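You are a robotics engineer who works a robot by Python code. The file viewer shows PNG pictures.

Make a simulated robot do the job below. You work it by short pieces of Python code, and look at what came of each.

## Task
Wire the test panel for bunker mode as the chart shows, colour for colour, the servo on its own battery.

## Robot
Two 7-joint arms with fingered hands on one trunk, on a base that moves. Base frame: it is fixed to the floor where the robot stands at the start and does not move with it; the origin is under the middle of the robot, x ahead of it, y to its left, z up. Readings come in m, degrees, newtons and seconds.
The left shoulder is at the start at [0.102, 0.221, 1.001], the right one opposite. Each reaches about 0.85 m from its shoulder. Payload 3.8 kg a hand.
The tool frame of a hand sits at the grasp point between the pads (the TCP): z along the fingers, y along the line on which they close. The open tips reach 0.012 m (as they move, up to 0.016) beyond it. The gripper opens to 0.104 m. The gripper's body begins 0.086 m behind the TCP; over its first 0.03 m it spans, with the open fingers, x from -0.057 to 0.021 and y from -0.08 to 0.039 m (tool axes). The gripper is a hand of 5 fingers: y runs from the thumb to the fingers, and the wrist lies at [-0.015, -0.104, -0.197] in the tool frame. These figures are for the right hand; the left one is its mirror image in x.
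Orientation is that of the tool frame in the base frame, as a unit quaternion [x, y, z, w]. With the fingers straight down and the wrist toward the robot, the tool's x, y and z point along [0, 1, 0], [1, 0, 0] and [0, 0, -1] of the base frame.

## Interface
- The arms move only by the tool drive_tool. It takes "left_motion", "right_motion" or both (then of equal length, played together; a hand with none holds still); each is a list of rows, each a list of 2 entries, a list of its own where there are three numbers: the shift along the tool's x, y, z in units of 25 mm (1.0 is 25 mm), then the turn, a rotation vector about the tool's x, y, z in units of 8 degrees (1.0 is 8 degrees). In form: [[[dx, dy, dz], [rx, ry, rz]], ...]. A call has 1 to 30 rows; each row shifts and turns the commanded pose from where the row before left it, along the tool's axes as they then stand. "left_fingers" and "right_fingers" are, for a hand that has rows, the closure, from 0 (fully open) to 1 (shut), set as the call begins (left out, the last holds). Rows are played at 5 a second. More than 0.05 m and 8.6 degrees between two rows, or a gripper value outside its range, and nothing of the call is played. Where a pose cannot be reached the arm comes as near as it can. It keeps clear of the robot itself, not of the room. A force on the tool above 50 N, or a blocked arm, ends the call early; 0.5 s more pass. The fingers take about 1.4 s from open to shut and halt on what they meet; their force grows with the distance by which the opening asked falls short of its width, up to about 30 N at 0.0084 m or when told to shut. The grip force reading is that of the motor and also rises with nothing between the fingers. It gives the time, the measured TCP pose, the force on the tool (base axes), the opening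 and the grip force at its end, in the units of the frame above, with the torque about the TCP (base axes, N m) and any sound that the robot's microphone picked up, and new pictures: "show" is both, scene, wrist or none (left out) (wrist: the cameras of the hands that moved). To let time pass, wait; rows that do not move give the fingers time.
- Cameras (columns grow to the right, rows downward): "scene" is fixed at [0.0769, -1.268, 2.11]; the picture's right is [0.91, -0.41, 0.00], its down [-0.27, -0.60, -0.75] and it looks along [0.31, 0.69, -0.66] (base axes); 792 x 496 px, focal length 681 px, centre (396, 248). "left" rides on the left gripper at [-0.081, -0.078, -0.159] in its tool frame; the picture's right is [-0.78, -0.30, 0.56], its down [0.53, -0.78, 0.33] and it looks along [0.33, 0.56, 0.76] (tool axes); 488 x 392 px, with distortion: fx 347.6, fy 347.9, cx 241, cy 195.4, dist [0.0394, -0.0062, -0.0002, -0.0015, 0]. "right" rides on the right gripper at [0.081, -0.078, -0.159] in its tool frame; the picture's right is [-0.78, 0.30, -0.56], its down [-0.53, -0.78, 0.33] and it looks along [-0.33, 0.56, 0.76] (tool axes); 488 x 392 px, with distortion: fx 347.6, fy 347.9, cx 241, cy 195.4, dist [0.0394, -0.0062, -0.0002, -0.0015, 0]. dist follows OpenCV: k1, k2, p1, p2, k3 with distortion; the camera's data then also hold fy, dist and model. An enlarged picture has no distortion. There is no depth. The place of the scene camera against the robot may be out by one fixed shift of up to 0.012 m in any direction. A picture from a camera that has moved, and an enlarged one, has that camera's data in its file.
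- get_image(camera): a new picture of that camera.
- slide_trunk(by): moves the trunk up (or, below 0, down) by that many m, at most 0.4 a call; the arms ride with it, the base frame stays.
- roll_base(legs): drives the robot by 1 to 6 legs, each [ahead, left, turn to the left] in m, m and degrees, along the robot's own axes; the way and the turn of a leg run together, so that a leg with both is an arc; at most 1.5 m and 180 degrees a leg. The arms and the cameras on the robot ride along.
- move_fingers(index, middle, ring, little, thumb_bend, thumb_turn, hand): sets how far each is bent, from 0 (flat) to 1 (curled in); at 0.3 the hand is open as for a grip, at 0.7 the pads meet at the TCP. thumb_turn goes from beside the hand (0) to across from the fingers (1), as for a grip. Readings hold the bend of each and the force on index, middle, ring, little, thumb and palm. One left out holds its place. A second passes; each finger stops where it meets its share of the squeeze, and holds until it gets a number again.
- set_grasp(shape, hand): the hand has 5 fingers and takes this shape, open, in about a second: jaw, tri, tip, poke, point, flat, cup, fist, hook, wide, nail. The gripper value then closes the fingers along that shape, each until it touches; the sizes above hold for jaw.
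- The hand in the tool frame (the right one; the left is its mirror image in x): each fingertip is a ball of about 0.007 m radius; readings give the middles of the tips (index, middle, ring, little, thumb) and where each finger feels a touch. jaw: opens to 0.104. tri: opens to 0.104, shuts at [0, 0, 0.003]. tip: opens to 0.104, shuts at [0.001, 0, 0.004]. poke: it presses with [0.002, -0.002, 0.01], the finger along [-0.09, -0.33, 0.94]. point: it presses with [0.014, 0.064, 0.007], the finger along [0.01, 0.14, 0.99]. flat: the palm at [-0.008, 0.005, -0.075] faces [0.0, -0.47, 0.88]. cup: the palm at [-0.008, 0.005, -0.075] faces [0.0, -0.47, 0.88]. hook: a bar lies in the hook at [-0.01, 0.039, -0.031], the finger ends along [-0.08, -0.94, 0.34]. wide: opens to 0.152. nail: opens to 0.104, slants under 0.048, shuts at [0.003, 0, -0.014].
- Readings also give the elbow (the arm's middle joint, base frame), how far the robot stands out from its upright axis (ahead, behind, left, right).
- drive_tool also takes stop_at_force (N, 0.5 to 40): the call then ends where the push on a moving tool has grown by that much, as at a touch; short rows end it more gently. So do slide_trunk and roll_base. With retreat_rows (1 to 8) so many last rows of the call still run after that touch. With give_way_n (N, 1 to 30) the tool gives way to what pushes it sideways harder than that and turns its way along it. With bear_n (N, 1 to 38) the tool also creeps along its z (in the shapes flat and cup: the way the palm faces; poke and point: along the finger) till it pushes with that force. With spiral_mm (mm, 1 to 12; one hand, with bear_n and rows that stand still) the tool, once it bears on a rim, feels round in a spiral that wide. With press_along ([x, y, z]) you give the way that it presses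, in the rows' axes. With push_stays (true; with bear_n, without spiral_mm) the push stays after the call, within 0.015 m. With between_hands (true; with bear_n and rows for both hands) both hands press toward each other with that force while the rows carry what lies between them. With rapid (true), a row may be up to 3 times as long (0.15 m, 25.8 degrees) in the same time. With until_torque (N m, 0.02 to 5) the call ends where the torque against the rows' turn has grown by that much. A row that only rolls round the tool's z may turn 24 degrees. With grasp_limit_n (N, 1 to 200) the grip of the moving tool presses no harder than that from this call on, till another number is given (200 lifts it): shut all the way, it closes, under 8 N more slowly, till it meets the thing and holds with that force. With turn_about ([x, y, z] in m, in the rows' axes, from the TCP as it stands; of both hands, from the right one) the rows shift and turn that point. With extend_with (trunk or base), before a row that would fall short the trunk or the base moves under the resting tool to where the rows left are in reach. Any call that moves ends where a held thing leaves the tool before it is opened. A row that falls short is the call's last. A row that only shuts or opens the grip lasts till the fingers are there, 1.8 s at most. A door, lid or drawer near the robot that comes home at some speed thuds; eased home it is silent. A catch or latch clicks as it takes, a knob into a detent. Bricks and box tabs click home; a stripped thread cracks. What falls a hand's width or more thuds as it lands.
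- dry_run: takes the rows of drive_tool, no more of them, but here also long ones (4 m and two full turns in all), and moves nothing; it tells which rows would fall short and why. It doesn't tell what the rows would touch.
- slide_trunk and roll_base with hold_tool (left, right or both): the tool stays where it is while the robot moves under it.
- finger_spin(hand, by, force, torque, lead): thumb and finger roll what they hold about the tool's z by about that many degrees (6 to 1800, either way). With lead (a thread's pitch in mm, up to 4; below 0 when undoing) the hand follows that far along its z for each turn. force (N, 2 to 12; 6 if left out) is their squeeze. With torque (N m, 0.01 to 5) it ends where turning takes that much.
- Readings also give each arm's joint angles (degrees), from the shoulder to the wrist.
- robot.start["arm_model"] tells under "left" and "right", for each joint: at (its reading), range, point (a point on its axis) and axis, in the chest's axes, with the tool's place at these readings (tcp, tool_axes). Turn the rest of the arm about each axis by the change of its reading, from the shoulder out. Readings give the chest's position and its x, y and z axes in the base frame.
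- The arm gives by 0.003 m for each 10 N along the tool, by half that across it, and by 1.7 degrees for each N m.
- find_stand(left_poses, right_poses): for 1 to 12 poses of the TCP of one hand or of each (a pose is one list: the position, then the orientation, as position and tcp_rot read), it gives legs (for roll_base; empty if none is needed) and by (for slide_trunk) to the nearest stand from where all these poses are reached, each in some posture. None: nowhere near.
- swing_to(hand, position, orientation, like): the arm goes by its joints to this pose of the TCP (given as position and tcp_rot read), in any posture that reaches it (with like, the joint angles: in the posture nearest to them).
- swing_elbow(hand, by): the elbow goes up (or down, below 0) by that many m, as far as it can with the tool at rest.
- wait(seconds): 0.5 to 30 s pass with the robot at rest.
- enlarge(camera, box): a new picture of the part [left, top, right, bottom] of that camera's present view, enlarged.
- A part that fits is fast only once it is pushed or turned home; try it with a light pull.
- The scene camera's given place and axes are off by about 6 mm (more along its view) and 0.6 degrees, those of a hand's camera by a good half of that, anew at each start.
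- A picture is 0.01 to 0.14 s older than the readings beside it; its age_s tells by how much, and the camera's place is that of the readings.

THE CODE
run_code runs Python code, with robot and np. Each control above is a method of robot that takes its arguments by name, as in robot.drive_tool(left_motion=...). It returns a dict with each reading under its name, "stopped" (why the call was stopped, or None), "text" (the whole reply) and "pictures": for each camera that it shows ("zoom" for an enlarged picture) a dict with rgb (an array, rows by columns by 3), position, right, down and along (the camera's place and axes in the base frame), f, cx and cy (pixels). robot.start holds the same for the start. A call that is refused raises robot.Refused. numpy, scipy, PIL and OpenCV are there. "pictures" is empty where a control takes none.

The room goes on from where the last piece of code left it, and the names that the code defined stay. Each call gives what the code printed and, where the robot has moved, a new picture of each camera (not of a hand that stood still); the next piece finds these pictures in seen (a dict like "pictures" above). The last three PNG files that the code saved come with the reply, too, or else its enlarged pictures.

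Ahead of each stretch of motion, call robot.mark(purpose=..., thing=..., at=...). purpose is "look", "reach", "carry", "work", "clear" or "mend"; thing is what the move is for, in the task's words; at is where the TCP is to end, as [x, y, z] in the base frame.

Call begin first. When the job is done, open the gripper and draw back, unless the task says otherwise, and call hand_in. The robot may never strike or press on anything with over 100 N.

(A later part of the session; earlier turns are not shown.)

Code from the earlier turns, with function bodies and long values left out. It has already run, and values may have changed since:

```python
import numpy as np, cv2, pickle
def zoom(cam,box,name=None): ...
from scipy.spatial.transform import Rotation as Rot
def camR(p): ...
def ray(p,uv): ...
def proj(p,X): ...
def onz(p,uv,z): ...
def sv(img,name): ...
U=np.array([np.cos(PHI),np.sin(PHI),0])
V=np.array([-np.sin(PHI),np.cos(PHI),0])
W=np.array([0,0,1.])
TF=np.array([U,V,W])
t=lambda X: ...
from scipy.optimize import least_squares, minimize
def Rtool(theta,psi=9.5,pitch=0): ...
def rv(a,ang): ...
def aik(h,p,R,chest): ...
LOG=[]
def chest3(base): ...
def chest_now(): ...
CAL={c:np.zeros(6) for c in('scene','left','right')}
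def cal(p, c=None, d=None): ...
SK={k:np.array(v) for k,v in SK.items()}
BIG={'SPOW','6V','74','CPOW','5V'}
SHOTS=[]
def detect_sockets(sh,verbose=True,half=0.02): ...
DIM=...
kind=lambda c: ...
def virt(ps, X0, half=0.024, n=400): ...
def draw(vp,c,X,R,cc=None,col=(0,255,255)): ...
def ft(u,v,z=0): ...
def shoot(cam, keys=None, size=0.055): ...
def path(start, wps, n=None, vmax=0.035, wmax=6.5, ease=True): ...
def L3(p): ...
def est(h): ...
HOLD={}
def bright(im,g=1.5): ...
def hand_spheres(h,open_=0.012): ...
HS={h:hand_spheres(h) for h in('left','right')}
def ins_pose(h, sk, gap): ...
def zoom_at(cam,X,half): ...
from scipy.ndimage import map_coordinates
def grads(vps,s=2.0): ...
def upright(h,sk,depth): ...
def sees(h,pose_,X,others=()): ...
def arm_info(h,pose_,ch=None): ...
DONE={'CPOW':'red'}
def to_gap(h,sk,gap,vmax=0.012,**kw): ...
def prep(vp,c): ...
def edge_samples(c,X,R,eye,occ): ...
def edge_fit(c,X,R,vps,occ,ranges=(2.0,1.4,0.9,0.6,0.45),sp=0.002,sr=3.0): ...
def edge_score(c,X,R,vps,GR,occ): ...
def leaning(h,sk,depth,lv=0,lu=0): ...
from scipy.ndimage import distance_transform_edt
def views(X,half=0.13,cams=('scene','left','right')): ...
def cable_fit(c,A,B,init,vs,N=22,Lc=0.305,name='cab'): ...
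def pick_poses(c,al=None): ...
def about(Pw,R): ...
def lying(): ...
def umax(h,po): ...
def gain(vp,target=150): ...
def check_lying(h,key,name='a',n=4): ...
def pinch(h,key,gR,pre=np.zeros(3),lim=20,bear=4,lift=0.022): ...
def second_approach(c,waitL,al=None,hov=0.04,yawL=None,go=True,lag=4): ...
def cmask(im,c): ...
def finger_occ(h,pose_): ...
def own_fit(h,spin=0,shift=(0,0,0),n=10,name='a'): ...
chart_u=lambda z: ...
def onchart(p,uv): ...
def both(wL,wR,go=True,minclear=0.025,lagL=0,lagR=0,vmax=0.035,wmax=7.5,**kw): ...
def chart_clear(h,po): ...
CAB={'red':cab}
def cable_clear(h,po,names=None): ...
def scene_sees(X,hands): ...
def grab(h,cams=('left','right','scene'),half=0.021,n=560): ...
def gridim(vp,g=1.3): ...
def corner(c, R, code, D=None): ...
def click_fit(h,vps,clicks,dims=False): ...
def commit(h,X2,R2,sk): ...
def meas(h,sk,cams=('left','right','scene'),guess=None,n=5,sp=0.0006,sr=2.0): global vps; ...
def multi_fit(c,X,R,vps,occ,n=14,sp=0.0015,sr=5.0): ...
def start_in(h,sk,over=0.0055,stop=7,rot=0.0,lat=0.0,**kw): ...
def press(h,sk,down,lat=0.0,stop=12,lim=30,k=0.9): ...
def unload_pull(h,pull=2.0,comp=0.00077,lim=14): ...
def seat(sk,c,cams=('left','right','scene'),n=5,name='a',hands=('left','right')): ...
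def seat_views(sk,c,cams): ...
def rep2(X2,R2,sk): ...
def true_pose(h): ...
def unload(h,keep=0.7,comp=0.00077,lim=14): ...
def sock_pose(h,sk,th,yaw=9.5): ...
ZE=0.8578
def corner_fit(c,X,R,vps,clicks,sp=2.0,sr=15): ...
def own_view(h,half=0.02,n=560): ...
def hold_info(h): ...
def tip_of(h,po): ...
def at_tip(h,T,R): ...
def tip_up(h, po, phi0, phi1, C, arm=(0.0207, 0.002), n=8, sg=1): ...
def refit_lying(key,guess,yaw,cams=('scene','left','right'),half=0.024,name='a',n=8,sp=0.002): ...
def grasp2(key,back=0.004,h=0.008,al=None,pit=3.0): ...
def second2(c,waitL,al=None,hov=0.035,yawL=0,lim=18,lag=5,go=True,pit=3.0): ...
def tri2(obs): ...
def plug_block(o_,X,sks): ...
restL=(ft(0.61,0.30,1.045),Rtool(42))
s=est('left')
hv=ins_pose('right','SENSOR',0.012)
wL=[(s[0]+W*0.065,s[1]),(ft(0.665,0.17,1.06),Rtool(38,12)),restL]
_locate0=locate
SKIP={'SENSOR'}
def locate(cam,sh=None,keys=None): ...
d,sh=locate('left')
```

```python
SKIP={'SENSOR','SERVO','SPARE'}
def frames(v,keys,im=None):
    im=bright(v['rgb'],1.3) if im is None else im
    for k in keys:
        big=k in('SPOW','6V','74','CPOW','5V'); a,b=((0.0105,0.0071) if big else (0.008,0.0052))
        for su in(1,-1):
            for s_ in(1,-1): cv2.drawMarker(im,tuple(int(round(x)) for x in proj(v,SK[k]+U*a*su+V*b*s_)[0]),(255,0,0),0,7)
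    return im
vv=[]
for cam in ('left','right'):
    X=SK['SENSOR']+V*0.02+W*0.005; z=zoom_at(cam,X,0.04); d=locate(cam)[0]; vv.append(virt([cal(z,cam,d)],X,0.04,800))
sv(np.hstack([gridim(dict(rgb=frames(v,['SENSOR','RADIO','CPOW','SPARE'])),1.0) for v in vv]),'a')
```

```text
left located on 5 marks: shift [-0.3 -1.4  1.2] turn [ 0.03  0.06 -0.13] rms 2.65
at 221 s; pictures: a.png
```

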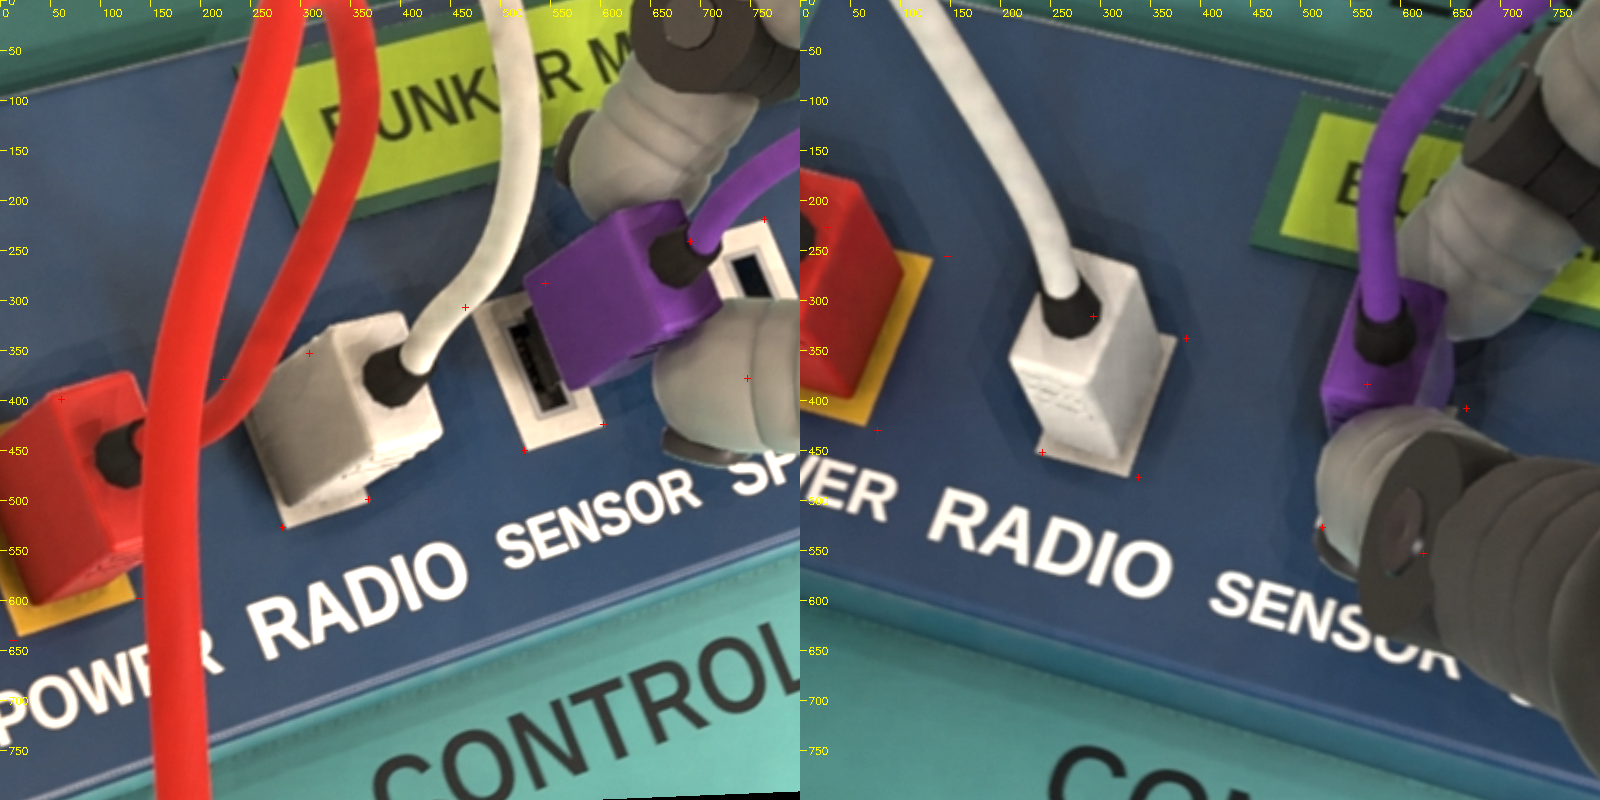

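```python
MAN={}
def mark_corners(cam,v,clicks):
    # clicks: {(socket,su,sv):(x,y)} in the virtual view v; good until the robot moves
    z=robot.get_image(camera=cam)['pictures'][cam]; z['cam']=cam; p=cal(z,cam,v['d']); out=[]
    for (k,su,s_),uv in clicks.items():
        a,b=((0.0099,0.00675) if k in BIG else (0.008,0.00515)); o,d=ray(v,uv); c=camR(p)@d
        out.append((SK[k]+U*a*su+V*b*s_,c[:2]/c[2]))
    MAN[cam]=(len(LOG),out)
def locate(cam,sh=None,keys=None):
    sh=shoot(cam,[k for k in SK if k not in SKIP and k not in DONE]); ob=[]
    if sh is not None:
        detect_sockets(sh,False); SHOTS.pop(); ob=[(SK[k],n,0.0001,k) for k,n in sh['obs'].items() if k not in SKIP and k not in DONE]
    if cam in MAN and MAN[cam][0]==len(LOG): ob+=[(X,n,0.00015,'c') for X,n in MAN[cam][1]]
    if not ob: print(cam,'NOT located'); return CAL[cam].copy(),sh
    p=robot.get_image(camera=cam)['pictures'][cam]; o=np.array(p['position']); R=Rot.from_matrix(camR(p)).as_matrix()
    L=np.array([a[0] for a in ob]); n=np.array([a[1] for a in ob]); sg=np.array([a[2] for a in ob])
    def f(e):
        d=CAL[cam]+e; c=(L-(o+R.T@d[:3]))@(Rot.from_rotvec(d[3:]).as_matrix()@R).T
        return np.r_[((c[:,:2]-n*c[:,2:])/sg[:,None]).ravel(),e[:3]/0.0011,e[3:]/0.0017]
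    r=least_squares(f,np.zeros(6),x_scale=1e-3,loss='soft_l1',f_scale=2.5)
    print(cam,'located on',[a[3] for a in ob],'shift',(t(R.T@r.x[:3])*1e3).round(1),'turn',np.degrees(r.x[3:]).round(2),'res',np.linalg.norm(r.fun[:-6].reshape(-1,2),axis=1).round(1))
    return CAL[cam]+r.x,sh
def frame_views(X,keys,cams=('left','right'),half=0.04):
    vv={}
    for cam in cams:
        z=zoom_at(cam,X,half); d=locate(cam)[0]; vv[cam]=virt([cal(z,cam,d)],X,half,800); vv[cam]['d']=d
    sv(np.hstack([gridim(dict(rgb=frames(v,keys)),1.0) for v in vv.values()]),'a'); return vv
vv[0]['d']=_locate0('left')[0]; vv[1]['d']=CAL['right'].copy()
mark_corners('right',vv[1],{('RADIO',1,-1):(377,336),('RADIO',-1,-1):(329,477),('RADIO',-1,1):(236,452),('SENSOR',1,-1):(657,407)})
mark_corners('left',vv[0],{('SENSOR',-1,1):(527,451),('SENSOR',-1,-1):(604,425),('RADIO',-1,1):(284,529),('RADIO',-1,-1):(369,502),('SPARE',1,-1):(766,221)})
meas('right','SENSOR',cams=('left','right'))
```

```text
left located on 5 marks: shift [-0.3 -1.3  1.1] turn [ 0.02  0.05 -0.13] rms 2.45
left located on ['SIG', 'SPOW', 'CH1', 'CH3', 'c', 'c', 'c', 'c', 'c'] shift [ 0.5 -0.9  0.4] turn [ 0.06 -0.05 -0.08] res [0.3 0.5 0.8 1.  0.5 0.7 0.7 0.8 1. ]
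right located on ['c', 'c', 'c', 'c'] shift [ 0.1 -0.7 -0. ] turn [ 0.01 -0.03 -0.02] res [1.2 0.8 0.8 0.3]
scores [172, 172, 172, 171, 169]
change mm [ 0.36  0.16 -1.08] deg [-0.2  0.3 -0.2]
tip-socket (u,v,z) mm [ 1.43 -0.42  2.07] axis lean (u,v) deg [-0.5  0.8] yaw -2.5 hand vs reading [-0.  -0.9  0.7]
at 221 s; pictures: a.png
```

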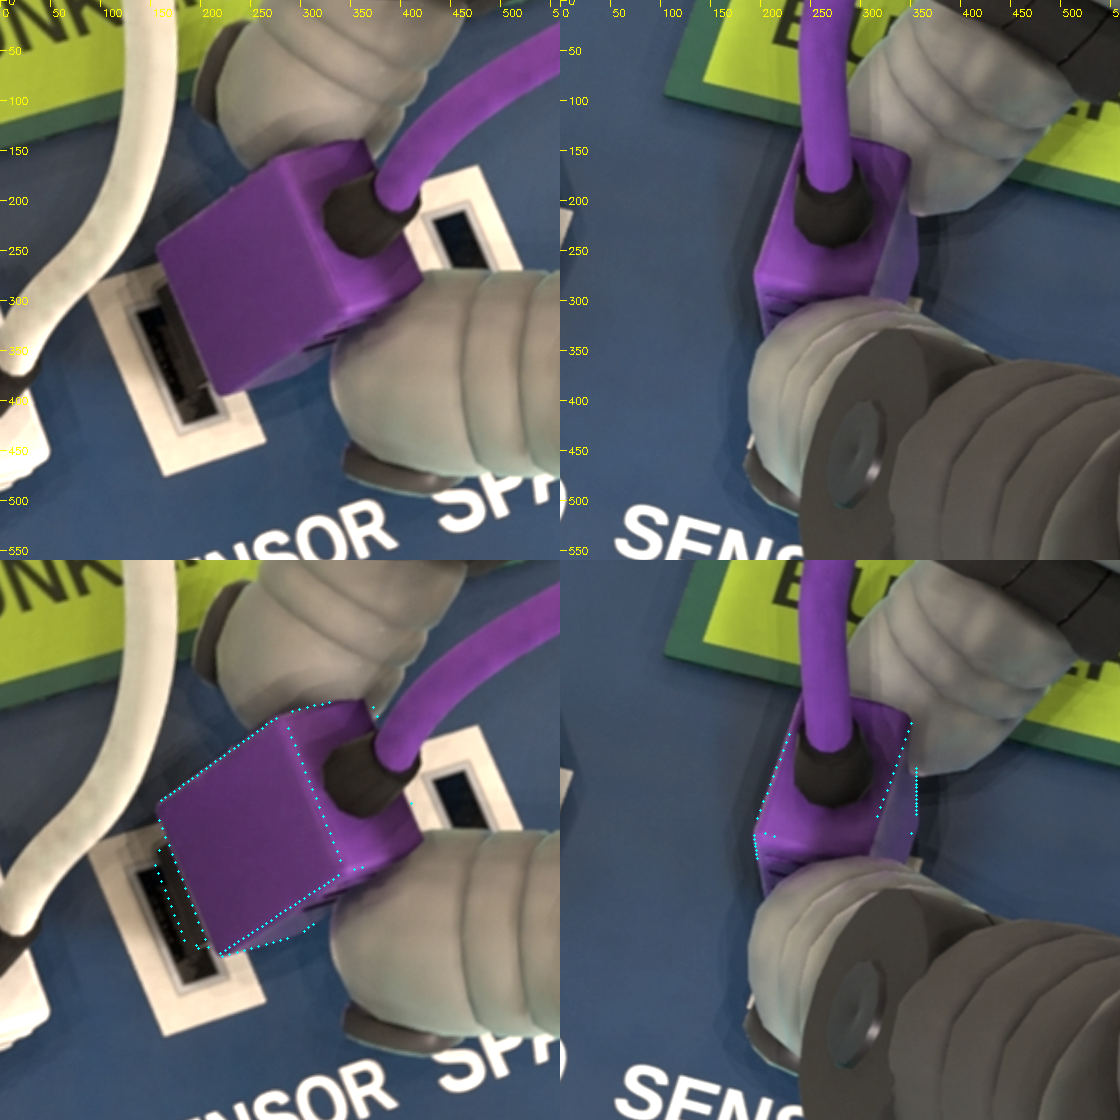

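```python
robot.mark(purpose='work',thing='purple plug into controller SENSOR',at=L3(ins_pose('right','SENSOR',-0.006)[0]))
o=start_in('right','SENSOR',over=0.005,lat=-0.05,rot=0.5,grasp_limit_n=18); print(t(np.array(o['right_ft_force'])))
meas('right','SENSOR',cams=('left','right'),guess=leaning('right','SENSOR',0.0015,0,0))
```

```text
t 222.9 stopped None
  right p [0.5639, 0.2017, 0.8984] F [1.3, -1.6, 3.5] T [-0.02, 0.02, 0.0] w 0.0095 gf 17.9 ff [14.0, 0.0, 0.0, 0.0, 14.2, 0.0]
     q [61.3, 16.6, -84.4, 82.7, 26.8, -42.1, 96.3] elbow(t) [ 0.33 -0.31  1.11] tips [0.0033, 0.0115, 0.004] [0.0007, -0.0101, 0.0022]
  extra {'right_touch': [[0.0025, 0.0065, 0.0043], None, None, None, [0.0019, -0.0068, 0.0028]], "right joints allow a turn about the tool's z of": [100.0, -100.0]}
[ 1.0181 -1.7926  3.5   ]
left located on ['SIG', 'SPOW', 'CH1', 'CH3'] shift [ 0.2 -0.8 -0.1] turn [-0.   -0.08 -0.08] res [0.1 0.2 0.7 0.6]
right NOT located
scores [233, 232, 224, 222, 221]
change mm [-0.17  0.28  2.24] deg [ 2.5  2.3 -1.9]
tip-socket (u,v,z) mm [-0.58  0.42 -0.34] axis lean (u,v) deg [-2.5  2.8] yaw -2.5 hand vs reading [0.2 0.2 0.2]
at 223 s; pictures: scene, right, a.png
```

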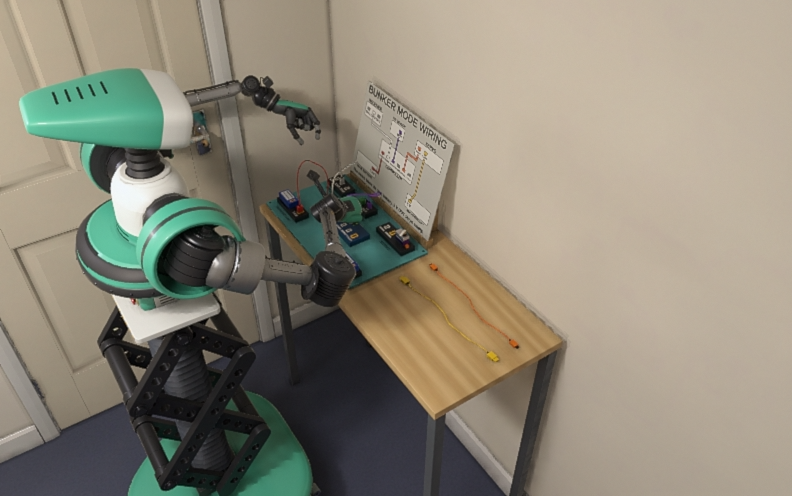

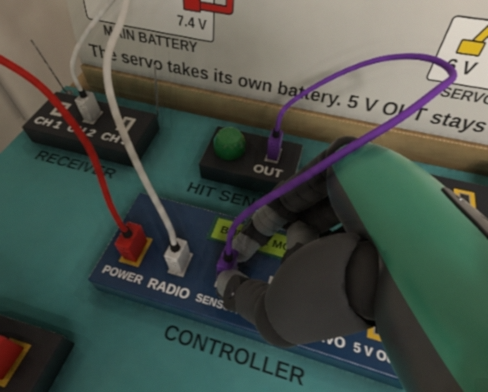

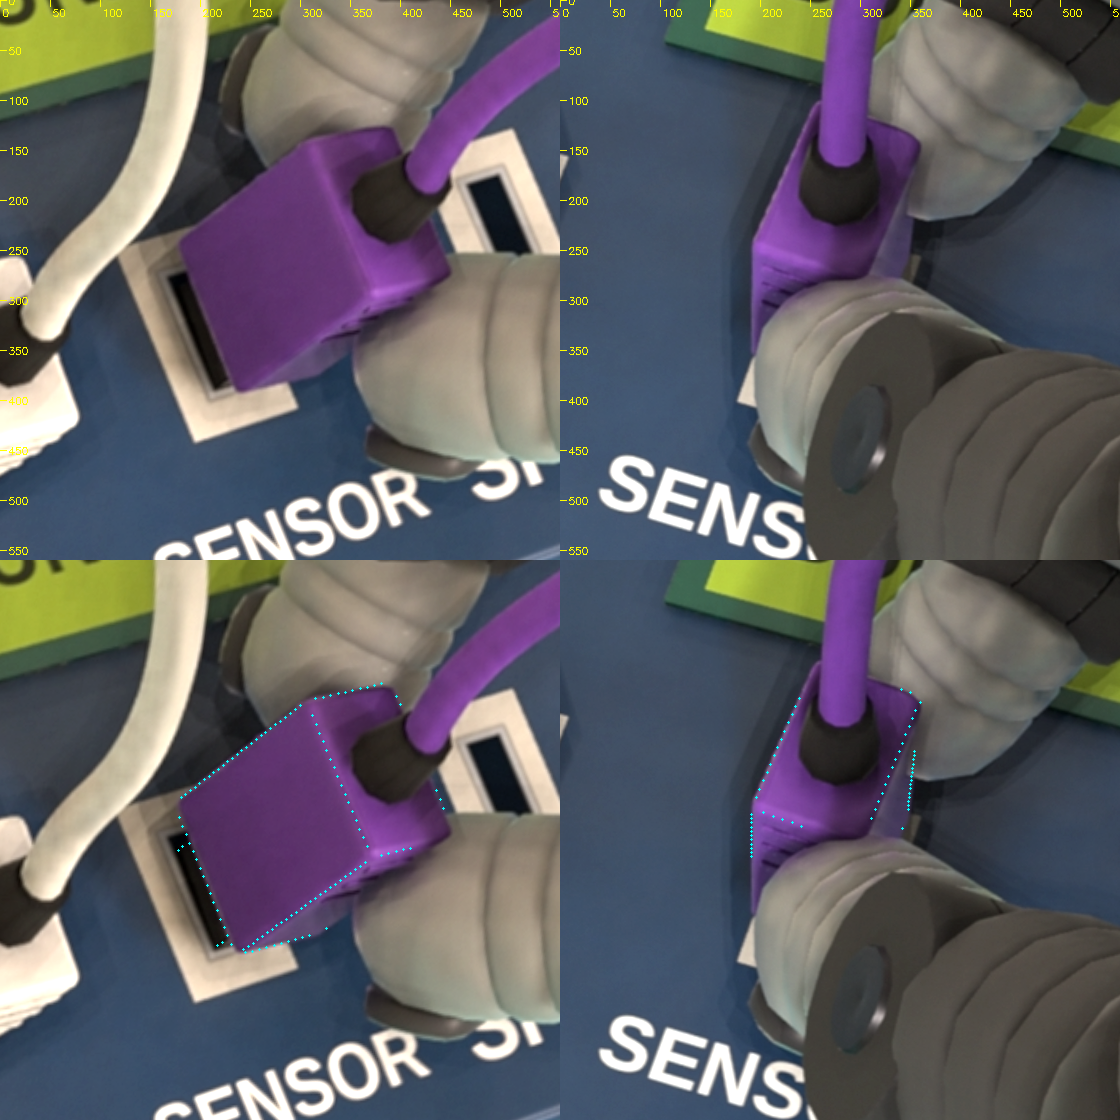

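```python
o=press('right','SENSOR',0.014,lat=-0.03,stop=12,lim=26,k=0.9); print(t(np.array(o['right_ft_force'])))
meas('right','SENSOR',cams=('left','right'),guess=leaning('right','SENSOR',0.0058,0,0))
```

```text
t 224.1 stopped stopped in row 3 (right hand): the held thing left the tool; the commanded pose is now the measured one
  right p [0.5626, 0.2042, 0.8954] F [0.3, -0.1, -0.5] T [0.01, -0.01, 0.04] w 0.0 gf 16.8 ff [0.1, 0.0, 0.0, 0.0, 0.0, 0.0]
     q [61.0, 16.1, -84.6, 82.3, 26.5, -42.0, 96.4] elbow(t) [ 0.33 -0.31  1.1 ] tips [0.0004, 0.0067, 0.0057] [-0.0005, -0.006, 0.0022]
  extra {"right joints allow a turn about the tool's z of": [100.0, -100.0], 'stopped in row 3 (right hand)': 'the held thing left the tool; the commanded pose is now the measured one'}
[ 0.2794 -0.1481 -0.5   ]
left located on ['SPOW', 'CH1', 'CH3'] shift [ 0.3 -0.7 -0. ] turn [-0.   -0.08 -0.09] res [0.1 0.8 0.7]
right NOT located
scores [-155, -164, -179, -187, -227]
change mm [ 1.22 -2.51 -2.  ] deg [-1.4 -1.  -5. ]
tip-socket (u,v,z) mm [-0.26 -0.53 -6.28] axis lean (u,v) deg [-1.6  1.4] yaw -7.6 hand vs reading [ 0.1 -0.  -0.1]
at 224 s; pictures: scene, right, a.png
```

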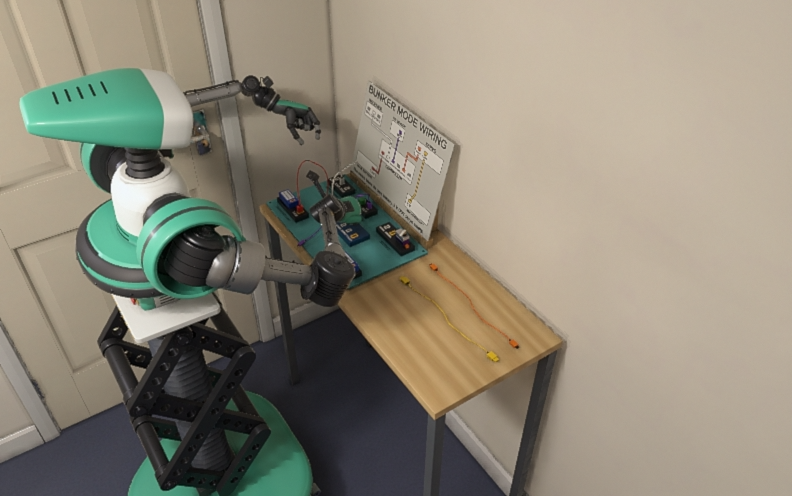

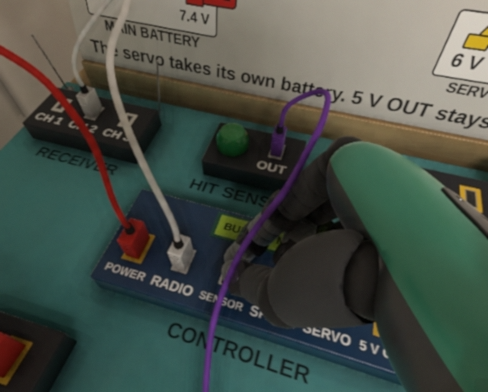

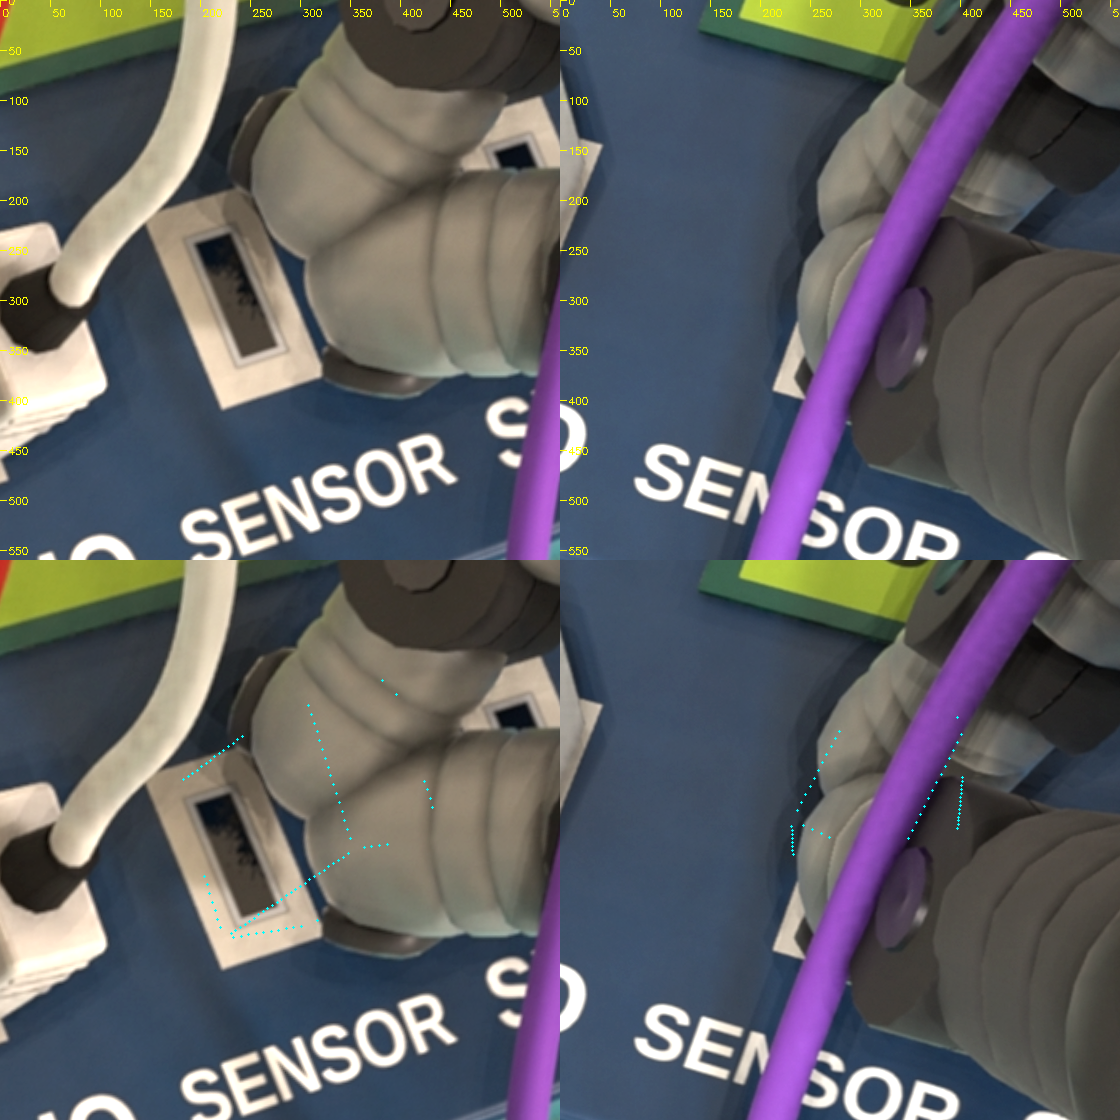

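```python
del HOLD['right']
z=zoom('scene',[270,160,390,270]); sv(bright(z['rgb'],1.2),'a'); zs=z; zs['cam']='scene'
zl=robot.enlarge(camera='left',box=[0,0,488,392])['pictures']['zoom']; zl['cam']='left'
zr=robot.enlarge(camera='right',box=[0,0,488,392])['pictures']['zoom']; zr['cam']='right'
sv(np.hstack([bright(zl['rgb'],1.2),bright(zr['rgb'],1.2)]),'b')
z=zoom('scene',[285,230,325,256]); sv(bright(z['rgb'],1.2),'c')
```

```text
at 224 s; pictures: a.png, b.png, c.png
```

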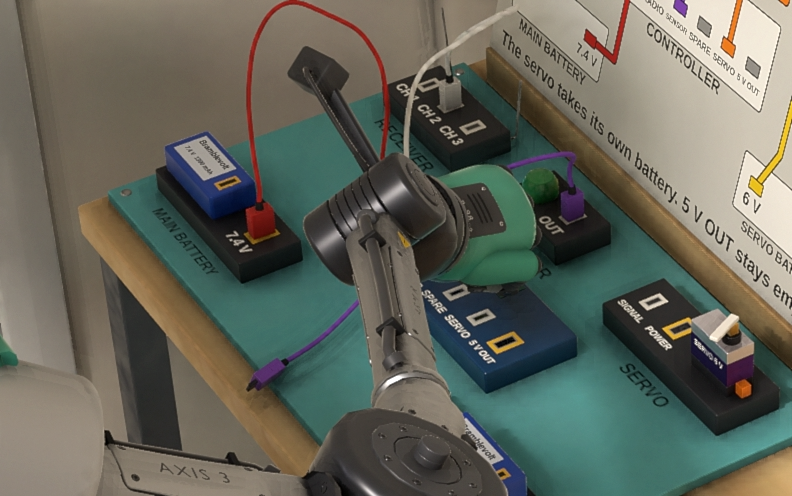

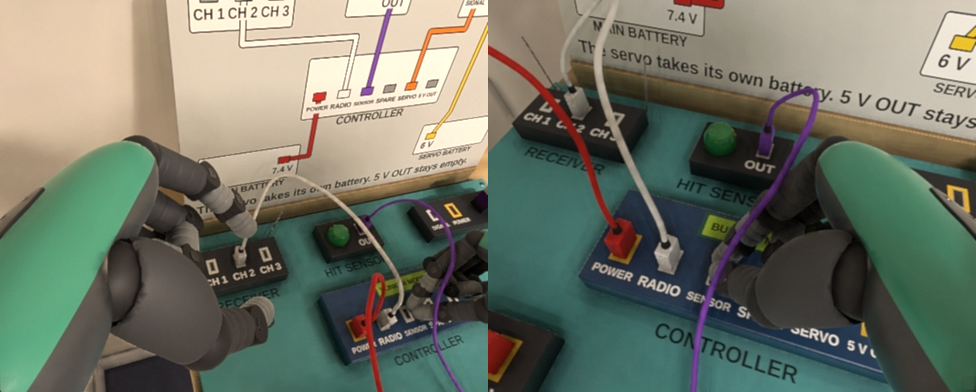

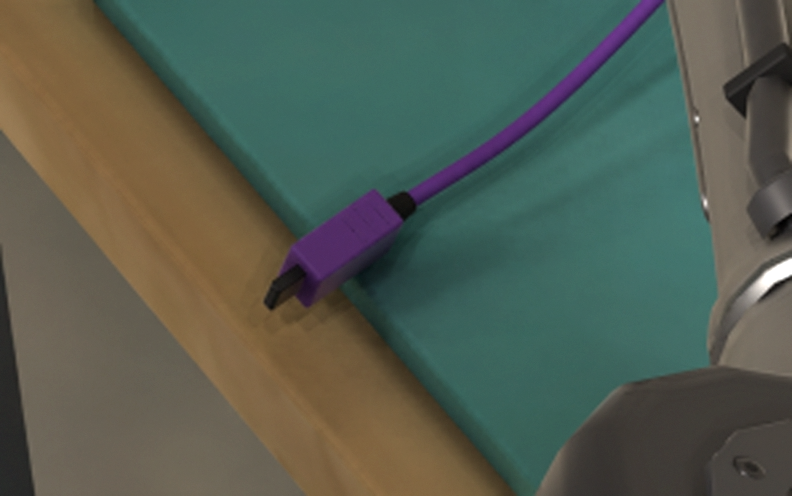

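```python
seat('OUT','purple',cams=('left','right','scene'),name='b')
zc=cal(z,'scene'); 
for uv in [(340,243),(402,204),(272,300)]: print(t(onz(zc,uv,0.866)).round(4))
Xp=onz(zc,(340,250),0.8645); vP=virt([cal(zoom_at('scene',Xp,0.022))],Xp,0.022,600); sv(gridim(vP),'c')
vs=views(ft(0.58,0.08,0.92),0.15)
B=onz(zc,(412,198),0.866)
init=[ft(0.69,0.10,0.93),ft(0.67,0.07,0.95),ft(0.62,0.065,0.945),ft(0.57,0.08,0.915),ft(0.52,0.08,0.885)]
def cable_fit_free(c,A,B,init,vs,N=22,Lc=0.305,name='a'):
    DT=[]
    for v in vs:
        hsv=cv2.cvtColor(v['rgb'].astype(np.uint8),cv2.COLOR_RGB2HSV_FULL).astype(float); H=hsv[...,0]*360/256; S=hsv[...,1]/255; Vv=hsv[...,2]
        m={'purple':(H>255)&(H<320)&(S>0.25)&(Vv>35),'yellow':(H>42)&(H<58)&(S>0.65)&(Vv>60),'orange':(H>14)&(H<30)&(S>0.7)&(Vv>60)}[c]; DT.append(distance_transform_edt(~m))
    I=np.array([A]+list(init)+[B]); s=np.r_[0,np.cumsum(np.linalg.norm(np.diff(I,axis=0),axis=1))]
    P0=np.array([np.interp(np.linspace(0,s[-1],N),s,I[:,k]) for k in range(3)]).T
    def f(x,sc):
        Pp=np.vstack([A-W*Lc/(N-1),A,x.reshape(-1,3),B]); ln=np.linalg.norm(np.diff(Pp[1:],axis=0),axis=1)
        r=[(ln-ln.mean())/0.0005,[(ln.sum()-Lc)/0.012],np.diff(Pp,2,axis=0).ravel()/0.004]
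        for v,d in zip(vs,DT):
            uv=proj(v,Pp[2:-1]); z=(Pp[2:-1]-v['position'])@v['along']; h,w=d.shape; ins=(uv[:,0]>0)&(uv[:,0]<w)&(uv[:,1]>0)&(uv[:,1]<h)&(z>0.02)
            e=map_coordinates(d,[uv[:,1]-.5,uv[:,0]-.5],order=1,mode='nearest')*z/v['f']; e=np.where(ins,e,0.002); r.append(np.sqrt(np.log1p((e/sc)**2))*sc/0.0015)
        return np.concatenate(r)
    x=P0[1:-1].ravel()
    for sc in (0.008,0.003,0.0015): x=least_squares(f,x,args=(sc,),x_scale=0.002,max_nfev=60).x
    Pp=np.vstack([A,x.reshape(-1,3),B]); ims=[]
    for v in vs:
        im=v['rgb'].astype(np.uint8).copy()
        for a in proj(v,Pp): cv2.circle(im,(int(a[0]),int(a[1])),2,(0,255,255),-1)
        ims.append(cv2.resize(im,(int(im.shape[1]*392/im.shape[0]),392)))
    sv(np.hstack(ims),name); return Pp
CAB['purple']=cable_fit_free('purple',SK['OUT']+W*0.026,B,init,vs); print((CAB['purple']@TF.T).round(3)); print(cable_clear('right',est('right'),['purple']))
```

```text
left located on ['SPOW', 'CH1', 'CH3'] shift [ 0.3 -0.7 -0. ] turn [-0.   -0.08 -0.1 ] res [0.1 0.7 0.7]
right NOT located
scores [295, 295, 291, 290, 284]
OUT purple body bottom over socket (u,v,z) mm [ 0.07 -0.03  0.15] lean [ 0.1 -0.4] yaw 0.7
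[0.454  0.0921 0.866 ]
[0.4682 0.0955 0.866 ]
[0.4368 0.085  0.866 ]
[[0.691 0.11  0.903]
 [0.69  0.107 0.917]
 [0.687 0.102 0.93 ]
 [0.682 0.095 0.941]
 [0.673 0.089 0.95 ]
 [0.661 0.084 0.956]
 [0.648 0.082 0.96 ]
 [0.634 0.083 0.959]
 [0.621 0.086 0.954]
 [0.609 0.09  0.947]
 [0.599 0.095 0.938]
 [0.59  0.1   0.928]
 [0.581 0.105 0.918]
 [0.572 0.108 0.908]
 [0.561 0.11  0.899]
 [0.55  0.111 0.89 ]
 [0.538 0.109 0.883]
 [0.525 0.107 0.878]
 [0.511 0.104 0.873]
 [0.498 0.101 0.87 ]
 [0.484 0.099 0.868]
 [0.47  0.096 0.866]]
-0.0014172695944100581
at 224 s; pictures: b.png, c.png, a.png
```

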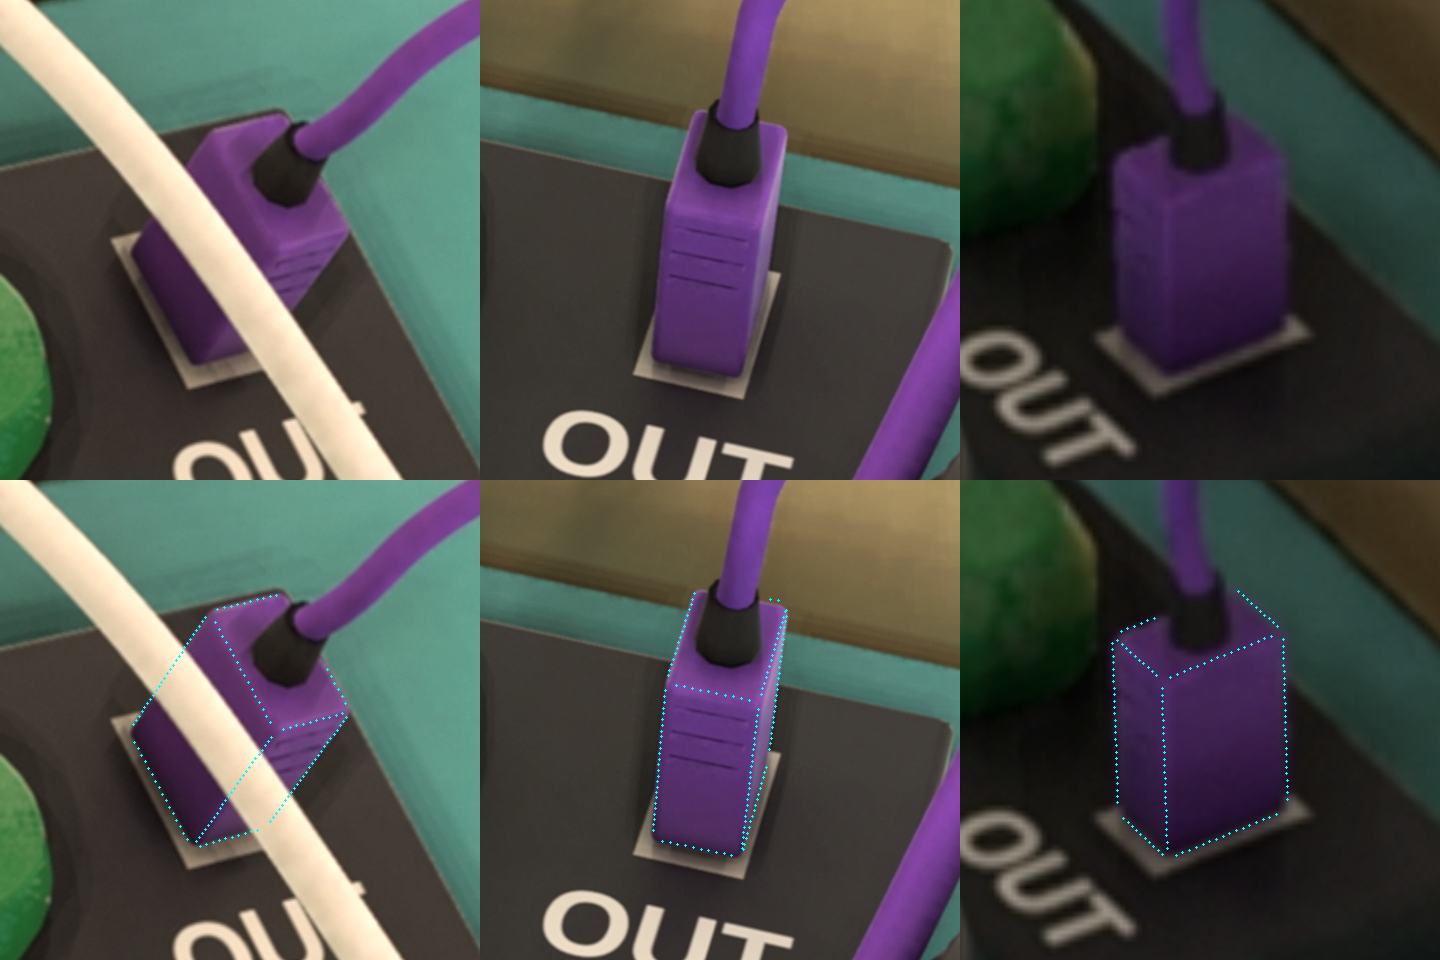

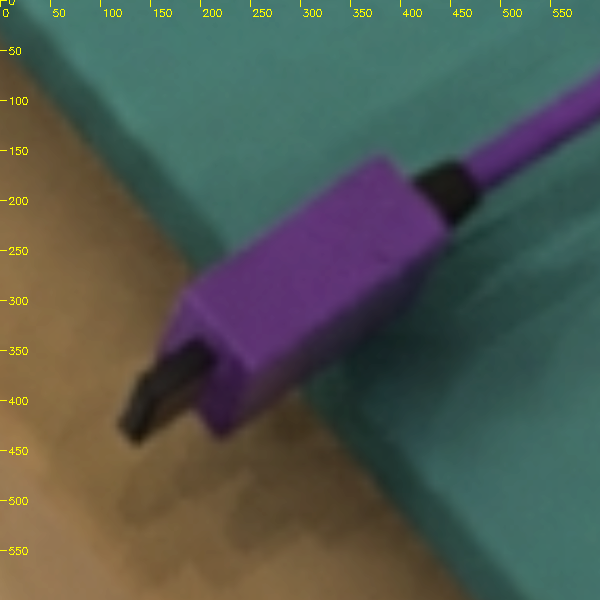

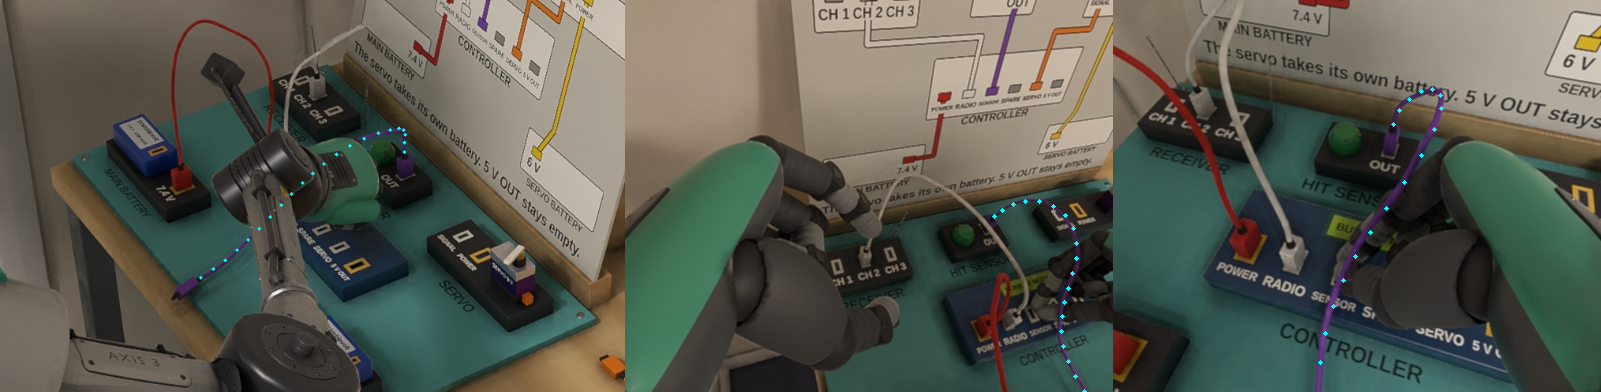

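```python
BETA=35
def right_on(X,Rp,beta=BETA,back=0.0045):
    # Rp columns: axis, width (toward the right hand's fingers), thickness
    a,w=Rp[:,0],Rp[:,1]; n=np.cross(a,w)   # for a=-W,w=U: n=-V
    z=a*np.cos(np.radians(beta))-n*np.sin(np.radians(beta)); R=np.array([np.cross(w,z),w,z]).T
    return X-a*back-R@np.array([0.0005,-0.002,0.0036]),R
def left_on(X,Rp,gam=0,fwd=0.0055):
    a,w=Rp[:,0],Rp[:,1]; y=-np.cross(a,w); z=w*np.cos(np.radians(gam))-a*np.sin(np.radians(gam)); R=np.array([np.cross(y,z),y,z]).T
    return X+a*fwd-R@np.array([-0.0005,-0.002,0.0036]),R
R0=np.array([-W,U,np.cross(-W,U)]).T
print(t(right_on(ft(0.5,0,1),R0)[1][:,2]),t(left_on(ft(0.5,0,1),R0)[1][:,1]))
HSo={h:hand_spheres(h,0.03) for h in('left','right')}
def hh2(a,b,SL,SR):
    A=a[0]+SL[0]@a[1].T; B=b[0]+SR[0]@b[1].T; D=np.linalg.norm(A[:,None]-B[None],axis=2)-SL[1][:,None]-SR[1][None]
    far=(np.linalg.norm(SL[0],axis=1)[:,None]>0.05)|(np.linalg.norm(SR[0],axis=1)[None]>0.05); return D.min(),D[far].min()
def arm_any(h,po):
    Qs,EL,mg=aik(h,po[0],po[1],chest_now()); k=(Qs[:,1]<85)&(Qs[:,5]<0)&(Qs[:,2]<-10)
    return (mg[k].max() if k.any() else -1),(mg.max() if len(mg) else -1)
for gam in (-15,0,15): print(gam,np.round(hh2(left_on(ft(0.5,0,1),R0,gam),right_on(ft(0.5,0,1),R0),hand_spheres('left',0.006),HSo['right']),3))
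pk=left_on(ft(0.454,0.09,0.865),np.array([-U,-W,np.cross(-U,-W)]).T); print('pick',t(pk[1][:,1]),t(pk[1][:,2]),arm_any('left',pk))
for yw in (0,-20,-40,20):
    Rr=rv(W,np.radians(yw)); print('pick yaw',yw,arm_any('left',(pk[0],Rr@pk[1])))
res=[]
for H in [(0.52,0.04,0.94),(0.55,0.02,0.94),(0.56,0.05,0.95),(0.52,0.07,0.95)]:
  for psi in (-80,-60,-40,-20,0):
    for de in (0,20,35,50):
      for ro in (0,-20,20):
        Rp=rv(W,np.radians(psi))@rv(V,np.radians(de))@rv(U,np.radians(ro))@R0; X=ft(*H); L=left_on(X,Rp); Rr=right_on(X,Rp)
        mL=arm_any('left',L)[0]; mR=arm_any('right',Rr)[0]
        zmin=min((L[0]+HS['left'][0]@L[1].T)[:,2].min(),(Rr[0]+HS['right'][0]@Rr[1].T)[:,2].min())
        res.append((round(min(mL,mR)),H,psi,de,ro,round(mL),round(mR),'cab',round(cable_clear('left',L,['red','white']),3),round(cable_clear('right',Rr,['red','white']),3),'zmin',round(zmin,3),t(Rp[:,0]).round(2)))
for r in sorted(res,key=lambda a:-a[0])[:25]: print(*r)
```

```text
[-0.      0.5736 -0.8192] [0. 1. 0.]
-15 [-0.004  0.005]
0 [-0.002  0.016]
15 [0.002 0.02 ]
pick [0. 1. 0.] [ 0.  0. -1.] (np.float64(3.232320592906433), np.float64(21.92003067539474))
pick yaw 0 (np.float64(3.232320592906433), np.float64(21.92003067539474))
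pick yaw -20 (np.float64(13.621537517493891), np.float64(20.606621146977318))
pick yaw -40 (np.float64(22.675951654719952), np.float64(22.675951654719952))
pick yaw 20 (-1, np.float64(20.95398669374157))
33 (0.55, 0.02, 0.94) -80 50 20 33 35 cab 0.039 0.123 zmin 0.918 [ 0.21  0.77 -0.6 ]
33 (0.56, 0.05, 0.95) -80 50 20 33 36 cab 0.018 0.094 zmin 0.928 [ 0.21  0.77 -0.6 ]
32 (0.55, 0.02, 0.94) -40 20 20 33 32 cab 0.075 0.123 zmin 0.916 [-0.03  0.47 -0.88]
32 (0.55, 0.02, 0.94) -20 35 0 32 51 cab 0.093 0.125 zmin 0.924 [-0.54  0.2  -0.82]
32 (0.55, 0.02, 0.94) -20 35 20 32 41 cab 0.091 0.126 zmin 0.923 [-0.39  0.51 -0.77]
31 (0.55, 0.02, 0.94) -80 35 20 38 31 cab 0.025 0.12 zmin 0.923 [ 0.24  0.59 -0.77]
31 (0.55, 0.02, 0.94) -60 20 20 36 31 cab 0.046 0.12 zmin 0.916 [ 0.14  0.45 -0.88]
31 (0.55, 0.02, 0.94) -40 0 -20 32 31 cab 0.08 0.119 zmin 0.884 [-0.22 -0.26 -0.94]
31 (0.56, 0.05, 0.95) -40 20 20 31 36 cab 0.047 0.094 zmin 0.926 [-0.03  0.47 -0.88]
31 (0.56, 0.05, 0.95) -20 20 20 31 39 cab 0.063 0.097 zmin 0.926 [-0.19  0.43 -0.88]
30 (0.55, 0.02, 0.94) -20 50 20 30 49 cab 0.092 0.126 zmin 0.918 [-0.56  0.57 -0.6 ]
30 (0.56, 0.05, 0.95) -80 35 20 39 30 cab 0.005 0.091 zmin 0.933 [ 0.24  0.59 -0.77]
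29 (0.52, 0.04, 0.94) -80 35 20 32 29 cab 0.041 0.117 zmin 0.923 [ 0.24  0.59 -0.77]
29 (0.52, 0.04, 0.94) -60 20 20 31 29 cab 0.054 0.118 zmin 0.916 [ 0.14  0.45 -0.88]
29 (0.55, 0.02, 0.94) -60 0 20 38 29 cab 0.042 0.119 zmin 0.885 [ 0.3   0.17 -0.94]
29 (0.55, 0.02, 0.94) -40 20 0 29 37 cab 0.081 0.122 zmin 0.909 [-0.26  0.22 -0.94]
29 (0.55, 0.02, 0.94) -20 20 20 29 36 cab 0.089 0.127 zmin 0.916 [-0.19  0.43 -0.88]
29 (0.56, 0.05, 0.95) -60 20 20 35 29 cab 0.029 0.091 zmin 0.926 [ 0.14  0.45 -0.88]
29 (0.56, 0.05, 0.95) -20 20 0 29 47 cab 0.065 0.096 zmin 0.919 [-0.32  0.12 -0.94]
29 (0.56, 0.05, 0.95) -20 35 0 29 48 cab 0.066 0.096 zmin 0.934 [-0.54  0.2  -0.82]
29 (0.56, 0.05, 0.95) -20 35 20 29 45 cab 0.064 0.097 zmin 0.933 [-0.39  0.51 -0.77]
29 (0.52, 0.07, 0.95) 0 35 20 29 50 cab 0.086 0.089 zmin 0.933 [-0.54  0.34 -0.77]
28 (0.52, 0.04, 0.94) -40 20 20 28 29 cab 0.077 0.121 zmin 0.916 [-0.03  0.47 -0.88]
28 (0.52, 0.04, 0.94) -20 20 20 28 31 cab 0.097 0.117 zmin 0.916 [-0.19  0.43 -0.88]
28 (0.55, 0.02, 0.94) -60 35 20 28 31 cab 0.051 0.122 zmin 0.923 [ 0.03  0.64 -0.77]
at 224 s; pictures: none, as the robot has not moved
```

```python
def on_surface(vp,X,R,c,zs):
    D=DIM[kind(c)]; low=np.abs(R[2])@np.array([D['L']*0.3,D['w'],D['t']])/2; o=vp['position']; return o+(X-o)*(zs+low-o[2])/(X[2]-o[2])
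Rg=np.array([-U,-W,-V]).T
X2,R2=corner_fit('purple',Xp,rv(W,0.25)@rv(U,0.4)@Rg,[vP],[{(-1,-1,-1):(380,157),(-1,-1,1):(450,230),(1,-1,1):(255,363),(1,-1,-1):(187,295),(1,1,1):(222,440),('N',1,1):(137,444)}],sp=5,sr=30)
X2=on_surface(vP,X2,R2,'purple',ZE); print(t(X2),[t(R2[:,i]).round(2) for i in range(3)]); sv(bright(draw(vP,'purple',X2,R2),1.3),'a'); FP=(X2,R2)
for gam in (10,20,30):
  for be in (20,28,35):
    print(gam,be,[np.round(hh2(left_on(ft(0.5,0,1),R0,gam,fw),right_on(ft(0.5,0,1),R0,be),hand_spheres('left',0.006),hand_spheres('right',op)),3).tolist() for op in (0.024,0.01) for fw in (0.0055,0.007)])
def margin(h,po,ch):
    Qs,EL,mg=aik(h,po[0],po[1],ch); k=(Qs[:,1]<85)&(Qs[:,5]<0)&(Qs[:,2]<-10); return mg[k].max() if k.any() else -1
for gam in (10,20,30):
  L=left_on(X2,R2,gam); print('gam',gam,t(L[1][:,2]).round(2),'zmin',((L[0]+HS['left'][0]@L[1].T)[:,2]-HS['left'][1]).min().round(3))
  for u in (0.06,0.0,-0.06):
    print(u,[(v,hd,round(margin('left',L,chest3((*ft(u,v)[:2],9.5+hd))))) for v in (-0.1,-0.03,0.04) for hd in (0,20)])
```

```text
click rms mm 0.29
[0.4535 0.0913 0.8655] [array([-0.97, -0.25, -0.03]), array([-0.09,  0.46, -0.88]), array([ 0.24, -0.85, -0.47])]
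10 20 [[0.001, 0.021], [0.002, 0.022], [-0.002, 0.027], [-0.001, 0.027]]
10 28 [[0.001, 0.021], [0.002, 0.022], [-0.002, 0.026], [-0.001, 0.027]]
10 35 [[0.0, 0.021], [0.002, 0.022], [-0.002, 0.026], [-0.001, 0.027]]
20 20 [[0.003, 0.024], [0.004, 0.025], [-0.002, 0.029], [-0.001, 0.03]]
20 28 [[0.003, 0.024], [0.004, 0.025], [-0.002, 0.029], [-0.001, 0.029]]
20 35 [[0.003, 0.024], [0.004, 0.025], [-0.002, 0.029], [-0.001, 0.029]]
30 20 [[0.003, 0.027], [0.004, 0.028], [-0.002, 0.031], [-0.0, 0.032]]
30 28 [[0.003, 0.027], [0.004, 0.028], [-0.002, 0.031], [-0.001, 0.032]]
30 35 [[0.003, 0.027], [0.004, 0.028], [-0.002, 0.031], [-0.001, 0.032]]
gam 10 [ 0.08  0.5  -0.86] zmin 0.852
0.06 [(-0.1, 0, 1), (-0.1, 20, 0), (-0.03, 0, -1), (-0.03, 20, -1), (0.04, 0, -1), (0.04, 20, -1)]
0.0 [(-0.1, 0, 2), (-0.1, 20, 2), (-0.03, 0, -1), (-0.03, 20, -1), (0.04, 0, -1), (0.04, 20, -1)]
-0.06 [(-0.1, 0, 8), (-0.1, 20, -1), (-0.03, 0, 3), (-0.03, 20, -1), (0.04, 0, -1), (0.04, 20, -1)]
gam 20 [ 0.25  0.52 -0.82] zmin 0.852
0.06 [(-0.1, 0, 7), (-0.1, 20, 4), (-0.03, 0, 6), (-0.03, 20, -1), (0.04, 0, 0), (0.04, 20, -1)]
0.0 [(-0.1, 0, 6), (-0.1, 20, 4), (-0.03, 0, 0), (-0.03, 20, -1), (0.04, 0, -1), (0.04, 20, -1)]
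-0.06 [(-0.1, 0, 6), (-0.1, 20, -1), (-0.03, 0, 4), (-0.03, 20, -1), (0.04, 0, -1), (0.04, 20, -1)]
gam 30 [ 0.41  0.52 -0.75] zmin 0.851
0.06 [(-0.1, 0, 9), (-0.1, 20, 8), (-0.03, 0, 4), (-0.03, 20, 1), (0.04, 0, 0), (0.04, 20, -1)]
0.0 [(-0.1, 0, 9), (-0.1, 20, 7), (-0.03, 0, 4), (-0.03, 20, -1), (0.04, 0, -1), (0.04, 20, -1)]
-0.06 [(-0.1, 0, 10), (-0.1, 20, 3), (-0.03, 0, 4), (-0.03, 20, -1), (0.04, 0, -1), (0.04, 20, -1)]
at 224 s; pictures: a.png
```

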